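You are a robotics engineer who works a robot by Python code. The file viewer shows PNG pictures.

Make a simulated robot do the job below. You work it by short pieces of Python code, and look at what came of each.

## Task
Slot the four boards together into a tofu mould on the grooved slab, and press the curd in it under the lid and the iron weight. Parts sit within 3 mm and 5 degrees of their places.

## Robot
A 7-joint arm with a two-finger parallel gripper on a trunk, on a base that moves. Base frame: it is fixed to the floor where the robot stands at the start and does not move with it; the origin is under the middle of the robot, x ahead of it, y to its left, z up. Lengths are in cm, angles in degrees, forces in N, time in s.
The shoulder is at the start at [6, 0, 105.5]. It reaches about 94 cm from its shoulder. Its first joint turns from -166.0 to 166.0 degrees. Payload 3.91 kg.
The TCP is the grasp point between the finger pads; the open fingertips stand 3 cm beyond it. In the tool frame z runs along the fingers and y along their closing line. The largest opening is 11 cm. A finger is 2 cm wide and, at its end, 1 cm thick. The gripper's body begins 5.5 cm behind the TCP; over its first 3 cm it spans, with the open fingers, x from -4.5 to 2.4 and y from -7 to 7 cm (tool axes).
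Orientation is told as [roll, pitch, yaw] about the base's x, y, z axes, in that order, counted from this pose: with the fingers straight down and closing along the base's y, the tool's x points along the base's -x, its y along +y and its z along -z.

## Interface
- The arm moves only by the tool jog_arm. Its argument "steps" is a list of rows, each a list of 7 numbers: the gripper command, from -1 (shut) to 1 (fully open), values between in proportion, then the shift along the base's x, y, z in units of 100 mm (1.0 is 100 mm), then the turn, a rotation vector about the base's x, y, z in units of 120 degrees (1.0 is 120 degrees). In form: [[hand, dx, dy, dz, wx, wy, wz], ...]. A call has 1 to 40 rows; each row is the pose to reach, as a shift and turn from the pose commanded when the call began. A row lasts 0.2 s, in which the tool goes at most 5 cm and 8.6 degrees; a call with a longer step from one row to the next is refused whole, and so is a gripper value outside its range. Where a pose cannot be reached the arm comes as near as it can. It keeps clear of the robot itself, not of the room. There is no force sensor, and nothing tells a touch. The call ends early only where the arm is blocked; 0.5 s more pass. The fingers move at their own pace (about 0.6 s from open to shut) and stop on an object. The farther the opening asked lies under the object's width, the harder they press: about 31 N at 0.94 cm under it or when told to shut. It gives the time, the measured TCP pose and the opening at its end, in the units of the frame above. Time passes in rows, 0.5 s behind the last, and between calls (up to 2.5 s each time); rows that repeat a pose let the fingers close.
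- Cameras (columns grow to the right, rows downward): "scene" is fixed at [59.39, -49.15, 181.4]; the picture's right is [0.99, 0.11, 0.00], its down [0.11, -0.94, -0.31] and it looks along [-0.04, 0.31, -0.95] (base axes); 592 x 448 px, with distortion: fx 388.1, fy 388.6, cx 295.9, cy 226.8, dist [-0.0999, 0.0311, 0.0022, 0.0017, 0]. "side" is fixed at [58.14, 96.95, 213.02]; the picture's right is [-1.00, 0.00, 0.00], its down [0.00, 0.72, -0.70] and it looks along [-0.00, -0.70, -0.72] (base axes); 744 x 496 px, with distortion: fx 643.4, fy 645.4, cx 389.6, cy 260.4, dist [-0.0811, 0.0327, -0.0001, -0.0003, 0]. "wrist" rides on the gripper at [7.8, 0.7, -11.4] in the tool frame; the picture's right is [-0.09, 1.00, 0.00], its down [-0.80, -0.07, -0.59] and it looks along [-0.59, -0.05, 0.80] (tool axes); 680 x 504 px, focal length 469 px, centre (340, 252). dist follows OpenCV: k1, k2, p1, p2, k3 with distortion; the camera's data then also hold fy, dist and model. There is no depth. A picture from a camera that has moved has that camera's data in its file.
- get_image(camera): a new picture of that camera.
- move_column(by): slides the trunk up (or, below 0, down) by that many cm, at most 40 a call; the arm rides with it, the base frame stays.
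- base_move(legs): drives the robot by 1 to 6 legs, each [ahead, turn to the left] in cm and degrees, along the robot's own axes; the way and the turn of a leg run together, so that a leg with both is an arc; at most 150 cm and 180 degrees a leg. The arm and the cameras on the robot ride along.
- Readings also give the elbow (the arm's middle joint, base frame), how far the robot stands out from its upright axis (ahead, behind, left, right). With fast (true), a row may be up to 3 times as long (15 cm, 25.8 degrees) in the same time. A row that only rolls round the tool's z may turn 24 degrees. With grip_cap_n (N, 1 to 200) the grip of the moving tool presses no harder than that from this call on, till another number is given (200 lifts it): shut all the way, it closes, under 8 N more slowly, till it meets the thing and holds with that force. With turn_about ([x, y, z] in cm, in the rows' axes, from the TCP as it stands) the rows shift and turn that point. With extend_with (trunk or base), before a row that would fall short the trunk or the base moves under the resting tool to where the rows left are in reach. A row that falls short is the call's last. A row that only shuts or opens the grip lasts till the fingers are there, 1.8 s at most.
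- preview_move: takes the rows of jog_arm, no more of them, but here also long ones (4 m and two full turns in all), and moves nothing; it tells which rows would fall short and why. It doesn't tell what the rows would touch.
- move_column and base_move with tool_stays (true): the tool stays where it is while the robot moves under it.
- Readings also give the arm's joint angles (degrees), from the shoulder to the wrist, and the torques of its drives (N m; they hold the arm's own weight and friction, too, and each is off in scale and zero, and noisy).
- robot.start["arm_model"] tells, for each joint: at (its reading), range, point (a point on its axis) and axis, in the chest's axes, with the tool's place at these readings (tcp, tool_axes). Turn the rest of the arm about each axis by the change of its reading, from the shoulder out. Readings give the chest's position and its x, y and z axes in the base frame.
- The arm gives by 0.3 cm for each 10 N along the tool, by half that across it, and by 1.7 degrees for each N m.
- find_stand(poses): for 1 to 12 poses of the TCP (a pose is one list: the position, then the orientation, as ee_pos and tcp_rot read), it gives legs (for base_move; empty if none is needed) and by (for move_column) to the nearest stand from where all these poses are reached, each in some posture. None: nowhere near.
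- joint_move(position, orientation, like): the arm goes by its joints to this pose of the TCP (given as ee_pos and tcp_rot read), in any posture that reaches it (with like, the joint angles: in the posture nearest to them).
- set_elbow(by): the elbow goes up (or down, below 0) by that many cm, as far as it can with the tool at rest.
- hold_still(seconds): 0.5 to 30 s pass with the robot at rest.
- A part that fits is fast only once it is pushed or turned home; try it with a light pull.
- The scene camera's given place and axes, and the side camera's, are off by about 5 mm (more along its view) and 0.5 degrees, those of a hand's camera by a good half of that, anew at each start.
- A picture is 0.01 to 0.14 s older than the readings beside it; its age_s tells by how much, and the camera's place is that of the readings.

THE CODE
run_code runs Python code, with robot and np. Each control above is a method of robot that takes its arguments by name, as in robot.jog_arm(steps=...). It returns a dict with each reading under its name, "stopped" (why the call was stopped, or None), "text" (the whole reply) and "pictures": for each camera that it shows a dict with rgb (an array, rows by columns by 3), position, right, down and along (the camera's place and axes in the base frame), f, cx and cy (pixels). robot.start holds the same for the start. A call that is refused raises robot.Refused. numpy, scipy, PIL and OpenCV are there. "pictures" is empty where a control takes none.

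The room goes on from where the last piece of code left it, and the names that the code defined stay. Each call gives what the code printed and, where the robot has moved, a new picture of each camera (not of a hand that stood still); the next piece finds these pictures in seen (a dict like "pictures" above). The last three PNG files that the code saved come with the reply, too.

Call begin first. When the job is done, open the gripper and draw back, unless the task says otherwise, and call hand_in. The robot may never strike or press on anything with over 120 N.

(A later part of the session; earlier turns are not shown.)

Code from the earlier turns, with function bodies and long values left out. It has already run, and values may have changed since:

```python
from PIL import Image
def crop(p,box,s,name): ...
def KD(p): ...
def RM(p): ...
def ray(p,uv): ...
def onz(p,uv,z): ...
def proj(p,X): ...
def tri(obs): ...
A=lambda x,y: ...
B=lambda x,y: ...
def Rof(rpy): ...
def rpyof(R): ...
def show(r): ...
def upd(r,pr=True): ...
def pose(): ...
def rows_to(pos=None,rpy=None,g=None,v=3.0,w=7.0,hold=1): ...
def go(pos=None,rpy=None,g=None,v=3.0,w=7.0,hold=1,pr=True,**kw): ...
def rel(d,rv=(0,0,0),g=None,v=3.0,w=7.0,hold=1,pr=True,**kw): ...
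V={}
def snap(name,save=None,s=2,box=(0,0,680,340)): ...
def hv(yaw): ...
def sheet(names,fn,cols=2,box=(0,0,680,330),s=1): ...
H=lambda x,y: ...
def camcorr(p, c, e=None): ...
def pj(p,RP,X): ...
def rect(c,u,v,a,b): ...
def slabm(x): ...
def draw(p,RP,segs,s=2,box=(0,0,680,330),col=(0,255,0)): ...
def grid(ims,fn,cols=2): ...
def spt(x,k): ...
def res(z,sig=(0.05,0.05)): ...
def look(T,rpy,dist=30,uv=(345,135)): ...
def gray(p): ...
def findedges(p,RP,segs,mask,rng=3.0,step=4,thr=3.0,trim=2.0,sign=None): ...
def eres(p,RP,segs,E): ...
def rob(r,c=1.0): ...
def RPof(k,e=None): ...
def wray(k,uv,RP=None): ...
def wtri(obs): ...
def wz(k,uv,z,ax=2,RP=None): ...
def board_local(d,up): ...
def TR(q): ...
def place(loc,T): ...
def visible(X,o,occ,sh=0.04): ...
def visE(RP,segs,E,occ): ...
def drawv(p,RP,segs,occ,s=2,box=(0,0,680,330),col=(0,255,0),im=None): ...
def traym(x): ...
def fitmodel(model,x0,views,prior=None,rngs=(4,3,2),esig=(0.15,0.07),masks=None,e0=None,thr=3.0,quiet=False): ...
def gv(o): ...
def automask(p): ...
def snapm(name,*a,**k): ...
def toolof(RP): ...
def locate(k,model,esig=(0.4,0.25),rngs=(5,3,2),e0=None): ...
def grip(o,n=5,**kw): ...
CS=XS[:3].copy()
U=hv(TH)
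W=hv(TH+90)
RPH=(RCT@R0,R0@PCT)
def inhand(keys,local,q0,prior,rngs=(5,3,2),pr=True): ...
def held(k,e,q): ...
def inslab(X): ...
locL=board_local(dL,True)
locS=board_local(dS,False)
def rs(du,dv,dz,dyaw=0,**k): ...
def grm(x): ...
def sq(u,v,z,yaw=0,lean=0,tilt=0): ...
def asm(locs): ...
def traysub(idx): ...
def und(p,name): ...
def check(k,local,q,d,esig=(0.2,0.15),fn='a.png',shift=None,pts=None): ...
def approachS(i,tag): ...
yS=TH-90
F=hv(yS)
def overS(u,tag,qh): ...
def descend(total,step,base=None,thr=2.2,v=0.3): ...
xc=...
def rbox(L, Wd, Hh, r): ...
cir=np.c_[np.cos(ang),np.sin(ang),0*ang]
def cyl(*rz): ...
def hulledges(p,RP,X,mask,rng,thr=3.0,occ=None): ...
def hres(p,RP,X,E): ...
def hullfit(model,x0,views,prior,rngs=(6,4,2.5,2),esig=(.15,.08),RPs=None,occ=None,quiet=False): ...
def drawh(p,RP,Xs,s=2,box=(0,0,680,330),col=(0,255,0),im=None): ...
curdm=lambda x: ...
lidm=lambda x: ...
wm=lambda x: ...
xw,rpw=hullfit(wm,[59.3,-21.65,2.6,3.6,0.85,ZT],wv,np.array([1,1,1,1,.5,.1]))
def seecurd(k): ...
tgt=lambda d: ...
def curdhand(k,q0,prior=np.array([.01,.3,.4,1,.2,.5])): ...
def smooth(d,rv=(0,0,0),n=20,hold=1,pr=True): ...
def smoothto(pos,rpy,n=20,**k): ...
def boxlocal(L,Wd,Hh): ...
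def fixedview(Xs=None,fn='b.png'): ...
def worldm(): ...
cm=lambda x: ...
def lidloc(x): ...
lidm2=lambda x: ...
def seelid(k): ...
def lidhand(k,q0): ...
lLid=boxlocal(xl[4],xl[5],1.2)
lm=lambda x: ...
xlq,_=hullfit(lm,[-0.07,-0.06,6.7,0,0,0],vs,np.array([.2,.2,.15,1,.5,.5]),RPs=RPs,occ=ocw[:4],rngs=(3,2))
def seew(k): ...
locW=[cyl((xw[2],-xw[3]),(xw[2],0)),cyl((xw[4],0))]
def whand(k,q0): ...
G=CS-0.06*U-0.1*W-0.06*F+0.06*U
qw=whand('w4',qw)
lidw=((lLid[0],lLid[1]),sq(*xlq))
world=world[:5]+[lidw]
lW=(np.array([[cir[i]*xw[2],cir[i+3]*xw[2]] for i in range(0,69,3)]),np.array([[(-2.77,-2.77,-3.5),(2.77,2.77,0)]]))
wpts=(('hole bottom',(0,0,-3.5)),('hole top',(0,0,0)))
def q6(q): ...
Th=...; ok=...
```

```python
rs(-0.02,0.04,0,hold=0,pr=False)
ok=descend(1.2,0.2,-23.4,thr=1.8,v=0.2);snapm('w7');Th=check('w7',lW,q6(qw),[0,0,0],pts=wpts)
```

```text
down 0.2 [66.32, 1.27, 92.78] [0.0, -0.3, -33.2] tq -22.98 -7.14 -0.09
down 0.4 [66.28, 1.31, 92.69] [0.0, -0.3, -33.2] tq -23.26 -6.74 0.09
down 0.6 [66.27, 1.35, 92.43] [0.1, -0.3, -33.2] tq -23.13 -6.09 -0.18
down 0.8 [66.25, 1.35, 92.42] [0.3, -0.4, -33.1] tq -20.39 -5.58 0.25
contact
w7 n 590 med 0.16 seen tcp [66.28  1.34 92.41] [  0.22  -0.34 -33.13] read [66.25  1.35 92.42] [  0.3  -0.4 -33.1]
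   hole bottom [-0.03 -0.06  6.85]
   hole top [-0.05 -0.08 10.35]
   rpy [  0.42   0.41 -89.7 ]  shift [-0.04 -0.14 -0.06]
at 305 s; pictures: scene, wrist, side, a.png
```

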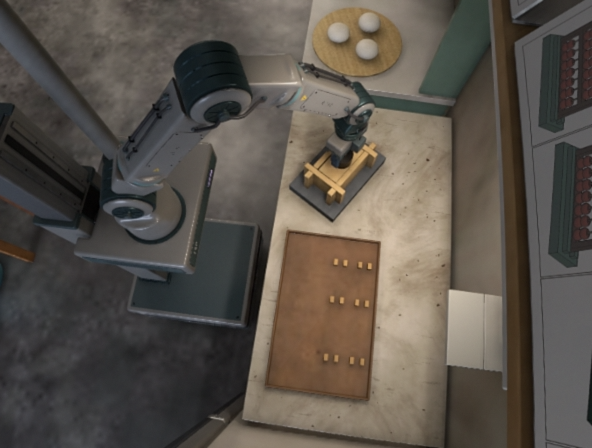

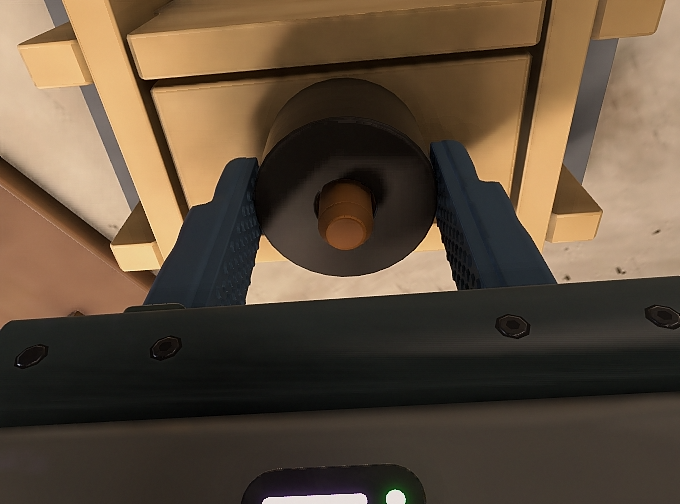

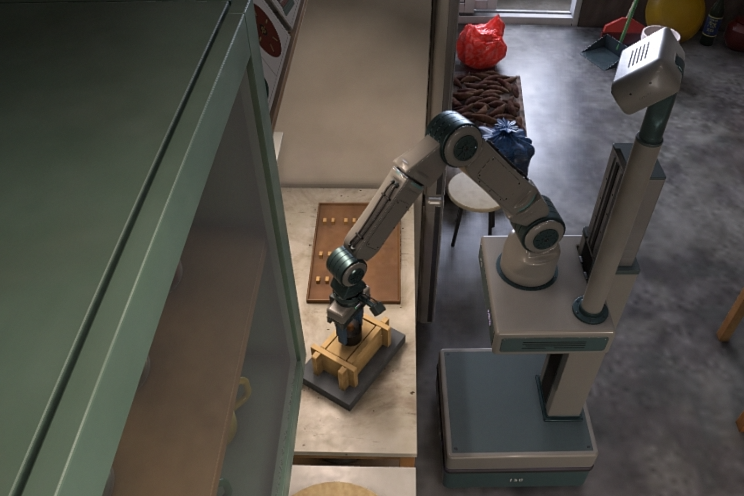

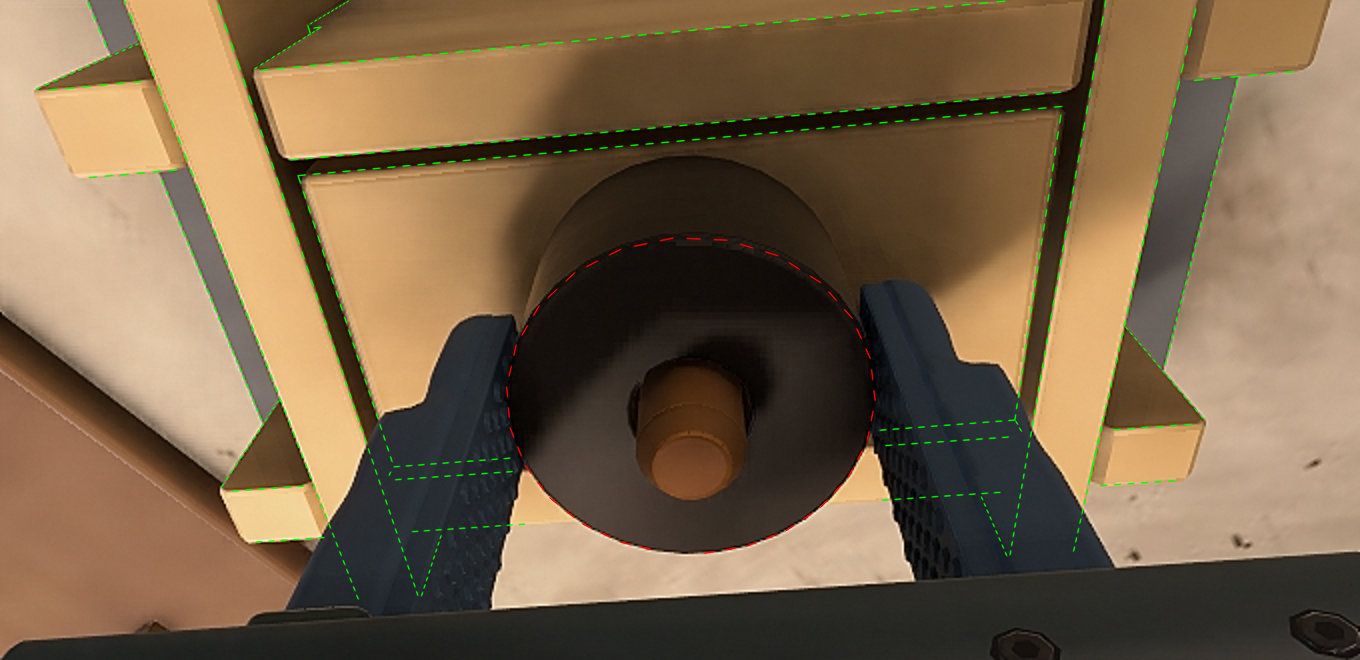

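```python
grip(8.5,7)
rs(0,0,8,v=1.5,hold=0,pr=False)
go(CS-4.5*hv(-33.4)+[0,0,22],[0,0,-33.4],g=1,hold=2,pr=False);snapm('f1')
go(CS-6.0*hv(10)+[0,0,22],[0,0,10],hold=2,pr=False);snapm('f2')
go(CS-8.0*hv(56.6)+[0,0,23],[0,0,56.6],hold=2,pr=False);snapm('f3')
go(CS-11.0*hv(-33.4)+[0,0,17],[0,-22,-33.4],hold=2);snapm('f4')
vs=['f1','f2','f3','f4']
wb=(np.array([[(-2.9,-2.9,-3.6),(2.9,2.9,0)],[(-.9,-.9,0),(.9,.9,1.8)]]),sq(-0.05,-0.08,10.3))
m0=asm([locL,locL,locS,locS,lLid])
def m(x):
    s,o=m0(x);return s,o+[wb]
xf,ef=fitmodel(m,np.r_[xc,xlq],vs,prior=np.array([.2,.2,.3,1,.5,.5]*5),esig=(.3,.15),rngs=(4,2.5,2),quiet=True)
print(xf.reshape(-1,6))
RPs=[RPof(k,ef[i]) for i,k in enumerate(vs)]
wm2=lambda x:[place(cyl((x[3],-x[4]),(x[3],0)),sq(x[0],x[1],x[2],0,x[5],x[6]))]
xwf,_=hullfit(wm2,[-0.05,-0.08,10.3,2.77,3.55,0,0],vs,np.array([.3,.3,.3,.1,.2,2,2]),RPs=RPs,occ=[(l[1],T) for l,T in world[:4]],rngs=(4,2.5,2))
grid([drawh(V[k],RPs[i],wm2(xwf),1.6,(100,0,600,310),(255,0,0),drawv(V[k],RPs[i],*m(xf),1.6,(100,0,600,310))) for i,k in enumerate(vs)],'a.png')
crop(V['f4'],(130,0,560,300),3,'b.png')
```

```text
t 306.3 pos [66.26, 1.28, 92.22] rot [0.2, -0.3, -33.5] open 8.46 stopped None 
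  q [-12.1, 34.1, 16.7, 103.2, -13.5, 44.4, 69.3] tq [1.06, -20.6, 0.81, -5.22, 0.07, -0.01, 0.04]
t 316.4 pos [57.05, 7.34, 98.08] rot [0.1, -21.9, -33.6] open 10.99 stopped None 
  q [-32.9, 21.4, 15.3, 115.1, -38.4, 47.1, 108.0] tq [1.74, -17.52, 0.05, -5.54, -0.2, 0.07, 0.04]
[[ -0.06  -3.93   6.93  -0.09  -0.03   0.01]
 [ -0.06   3.85   6.94   0.04  -0.09  -0.07]
 [  7.18  -0.08   6.91 -90.28   0.02   0.11]
 [ -7.28  -0.08   6.93 -90.07   0.1   -0.08]
 [ -0.01  -0.16   6.64  -0.    -0.39   0.41]]
cost 15.5 334 x [-0.01 -0.1  10.31  2.78  3.45 -0.13  0.11] 
   sd [0.01 0.01 0.01 0.   0.02 0.3  0.23]
at 316 s; pictures: scene, wrist, side, a.png, b.png
```

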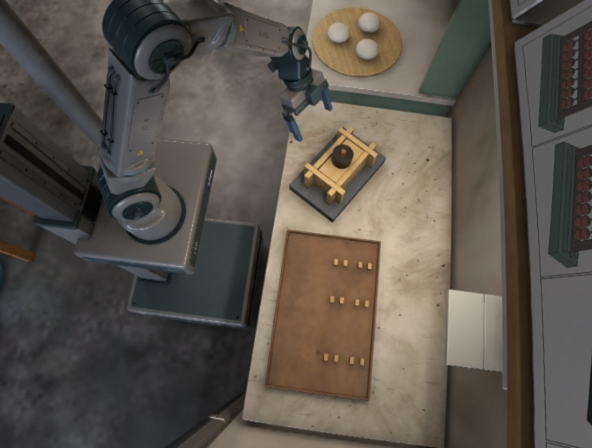

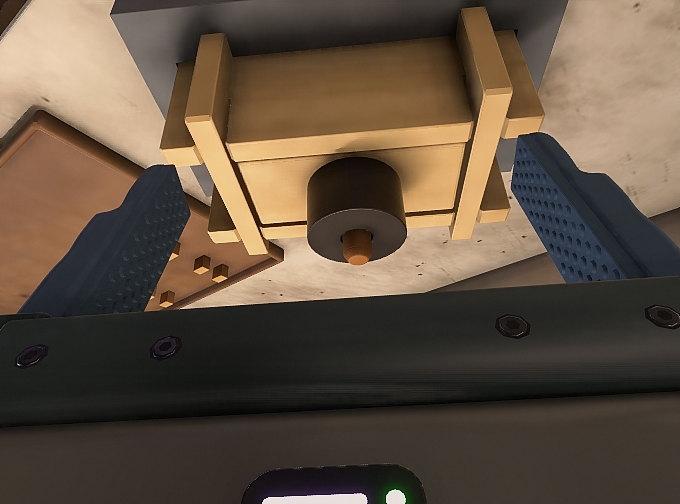

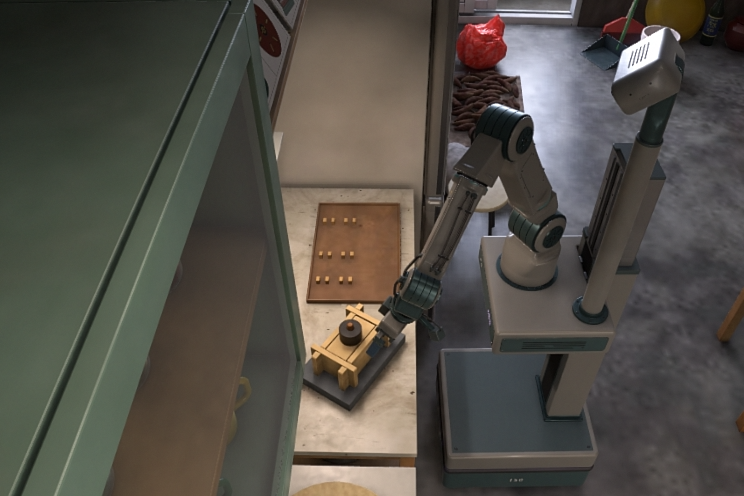

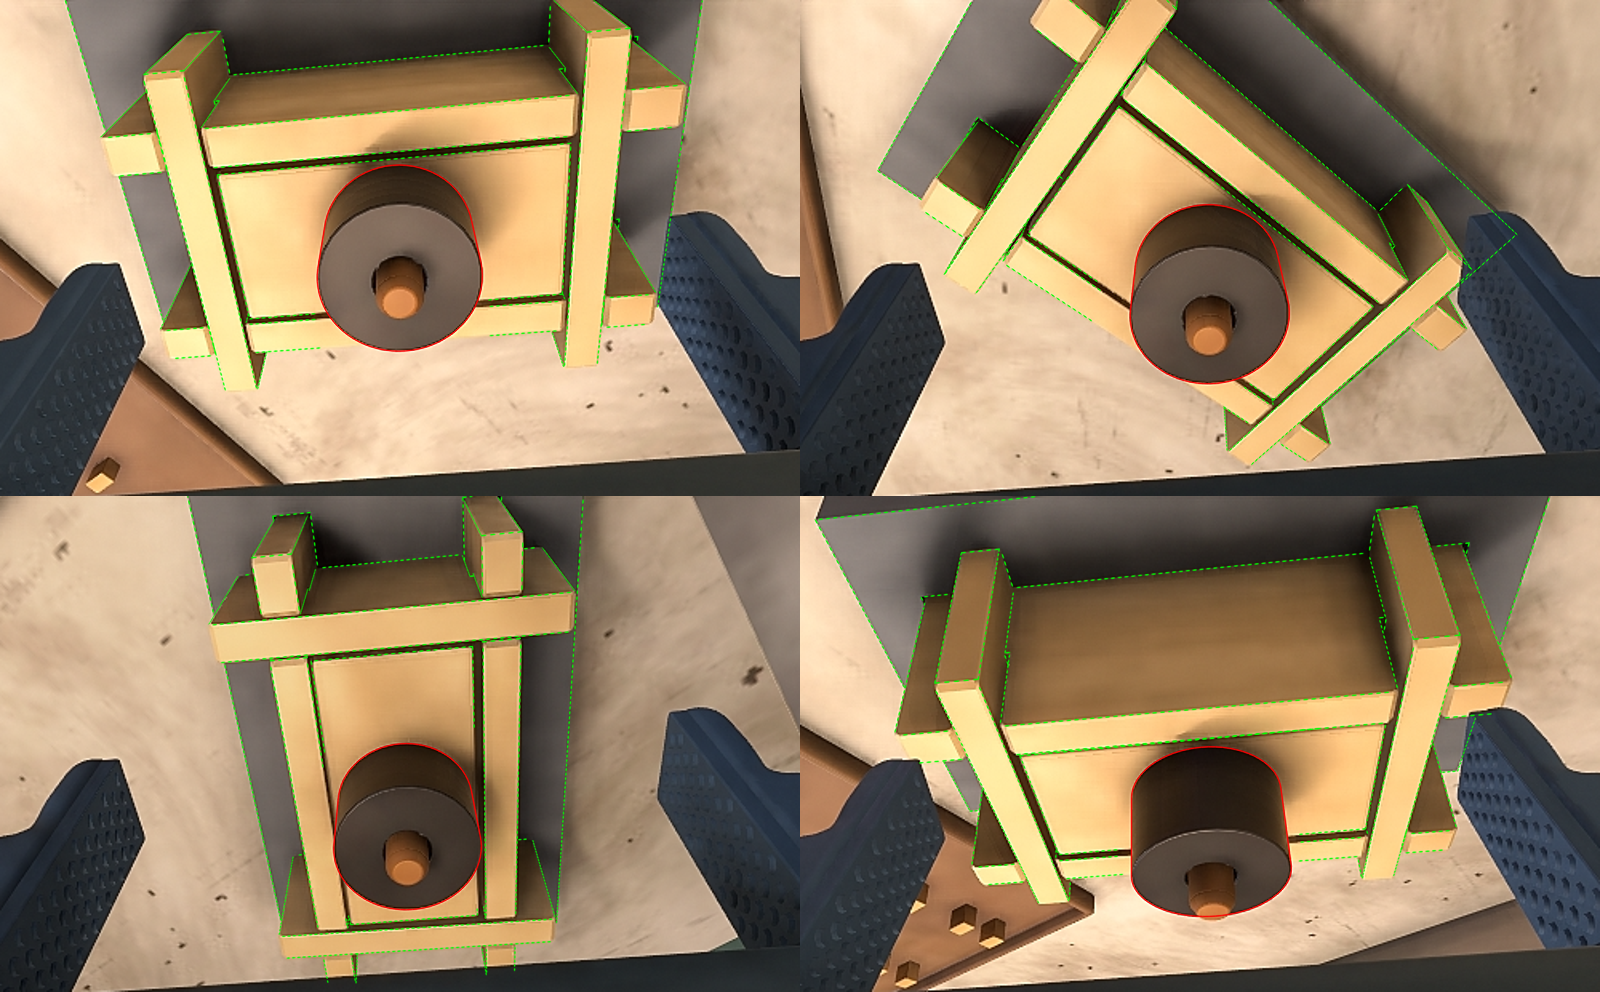

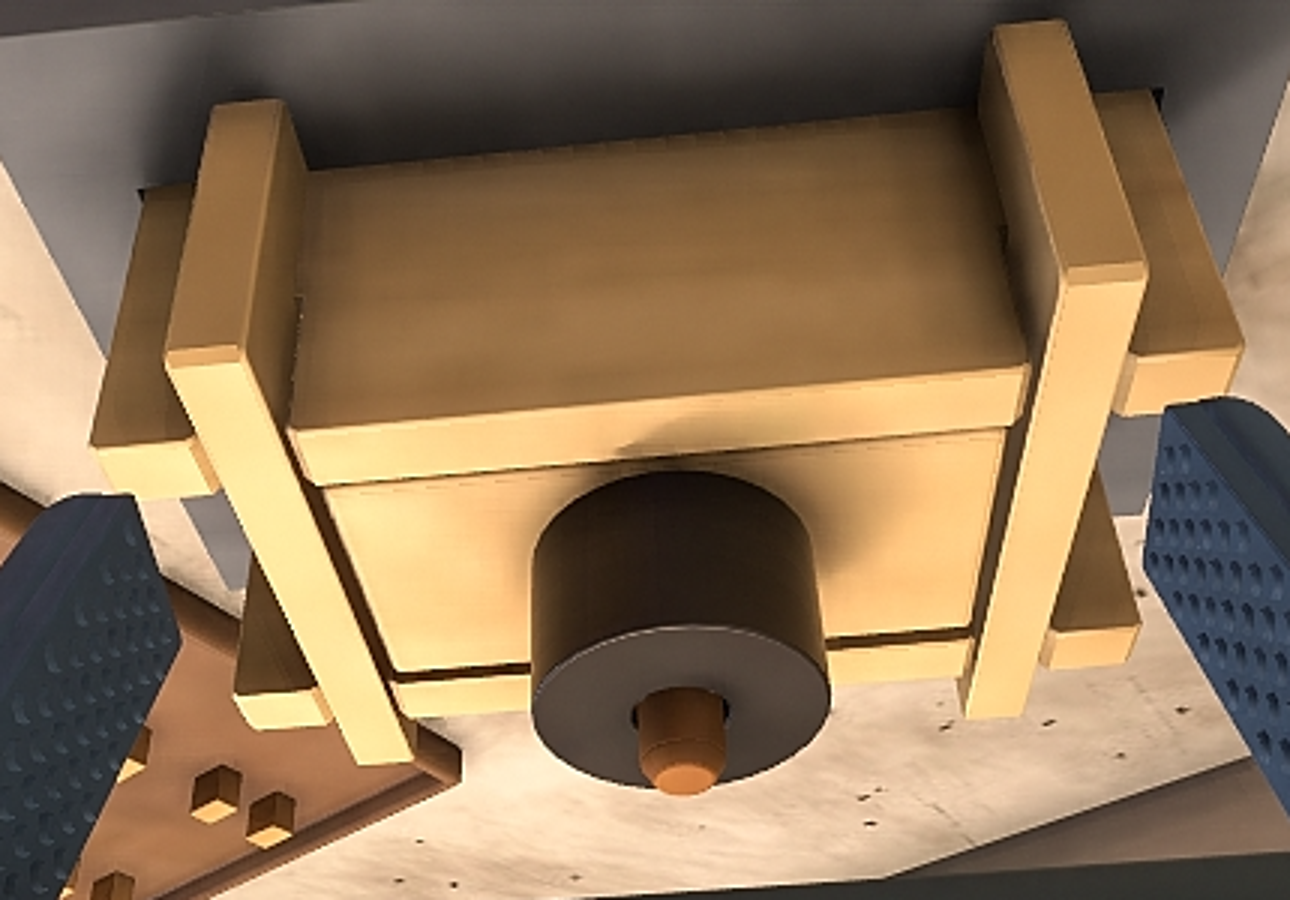

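```python
go([50,-8,108],[0,0,-10],g=1,hold=1)
upd(robot.hold_still(seconds=5))
ims=[]
for cam,bx in(('side',(280,180,440,420)),('scene',(250,110,410,350))):
    p=robot.get_image(camera=cam)['pictures'][cam];ims.append(np.array(Image.fromarray(p['rgb']).crop(bx).resize((640,960),Image.BICUBIC)))
grid(ims,'a.png')
```

```text
t 318.2 pos [50.05, -7.83, 107.95] rot [-0.1, 0.2, -9.8] open 10.99 stopped None 
  q [-7.8, -4.7, 13.3, 126.3, 1.3, 58.5, 30.2] tq [0.46, -8.73, -0.51, -7.04, -0.02, 0.13, 0.14]
t 323.2 pos [50.04, -7.82, 107.94] rot [-0.2, 0.2, -9.9] open 10.99 stopped None 
  q [-7.8, -4.6, 13.4, 126.2, 1.1, 58.5, 30.5] tq [1.31, -8.94, -0.76, -6.8, 0.07, -0.02, 0.09]
at 323 s; pictures: scene, wrist, side, a.png
```

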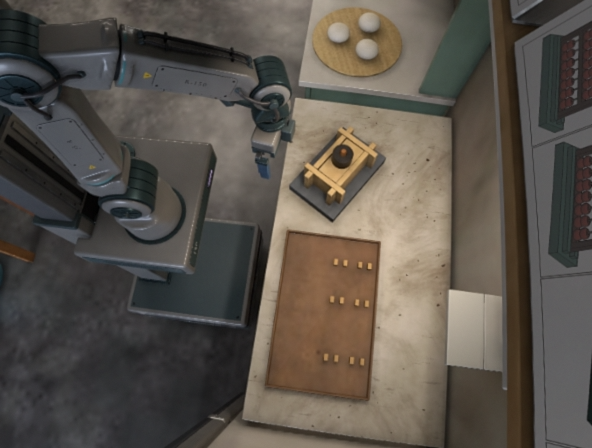

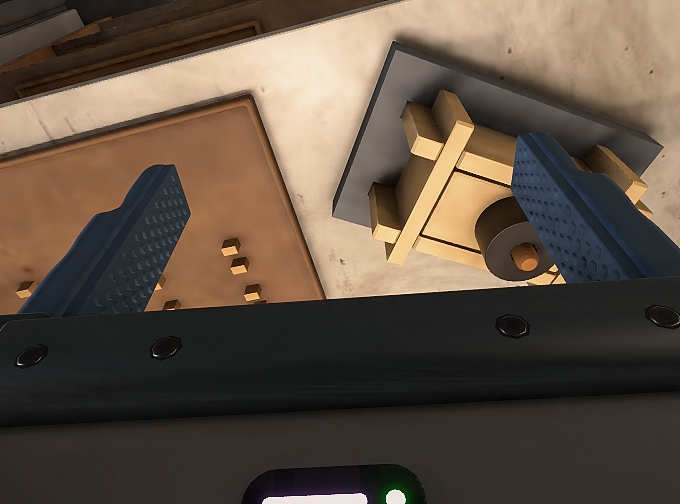

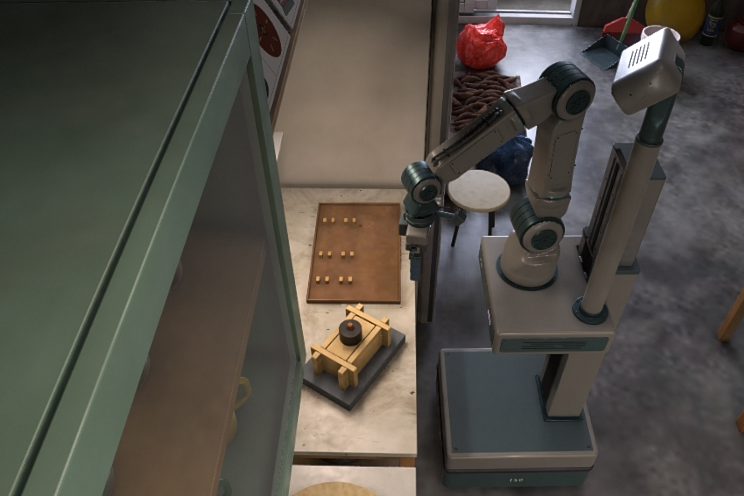

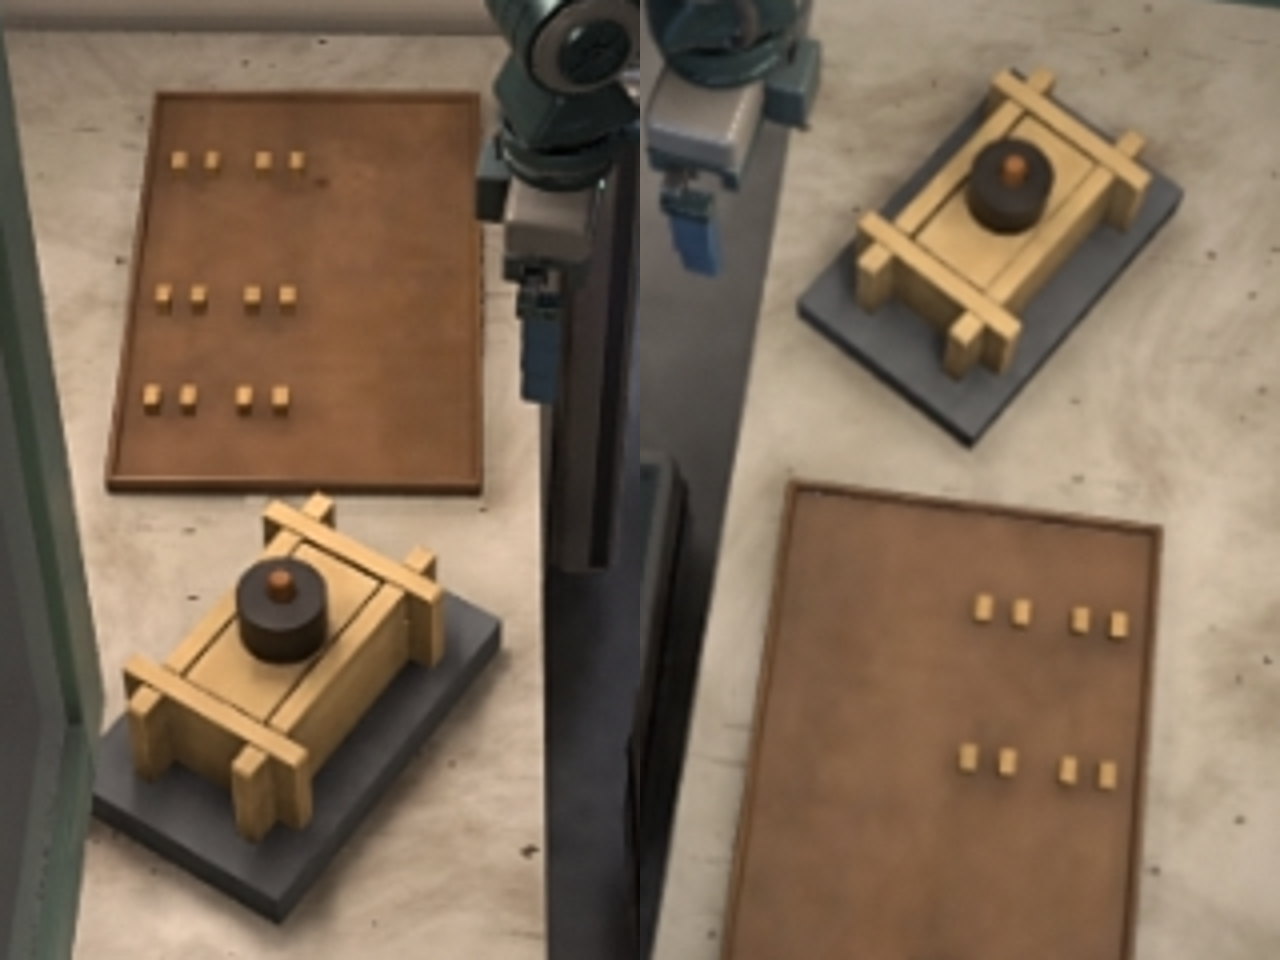

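Request:
hand_in()

```text
Handed in.
```

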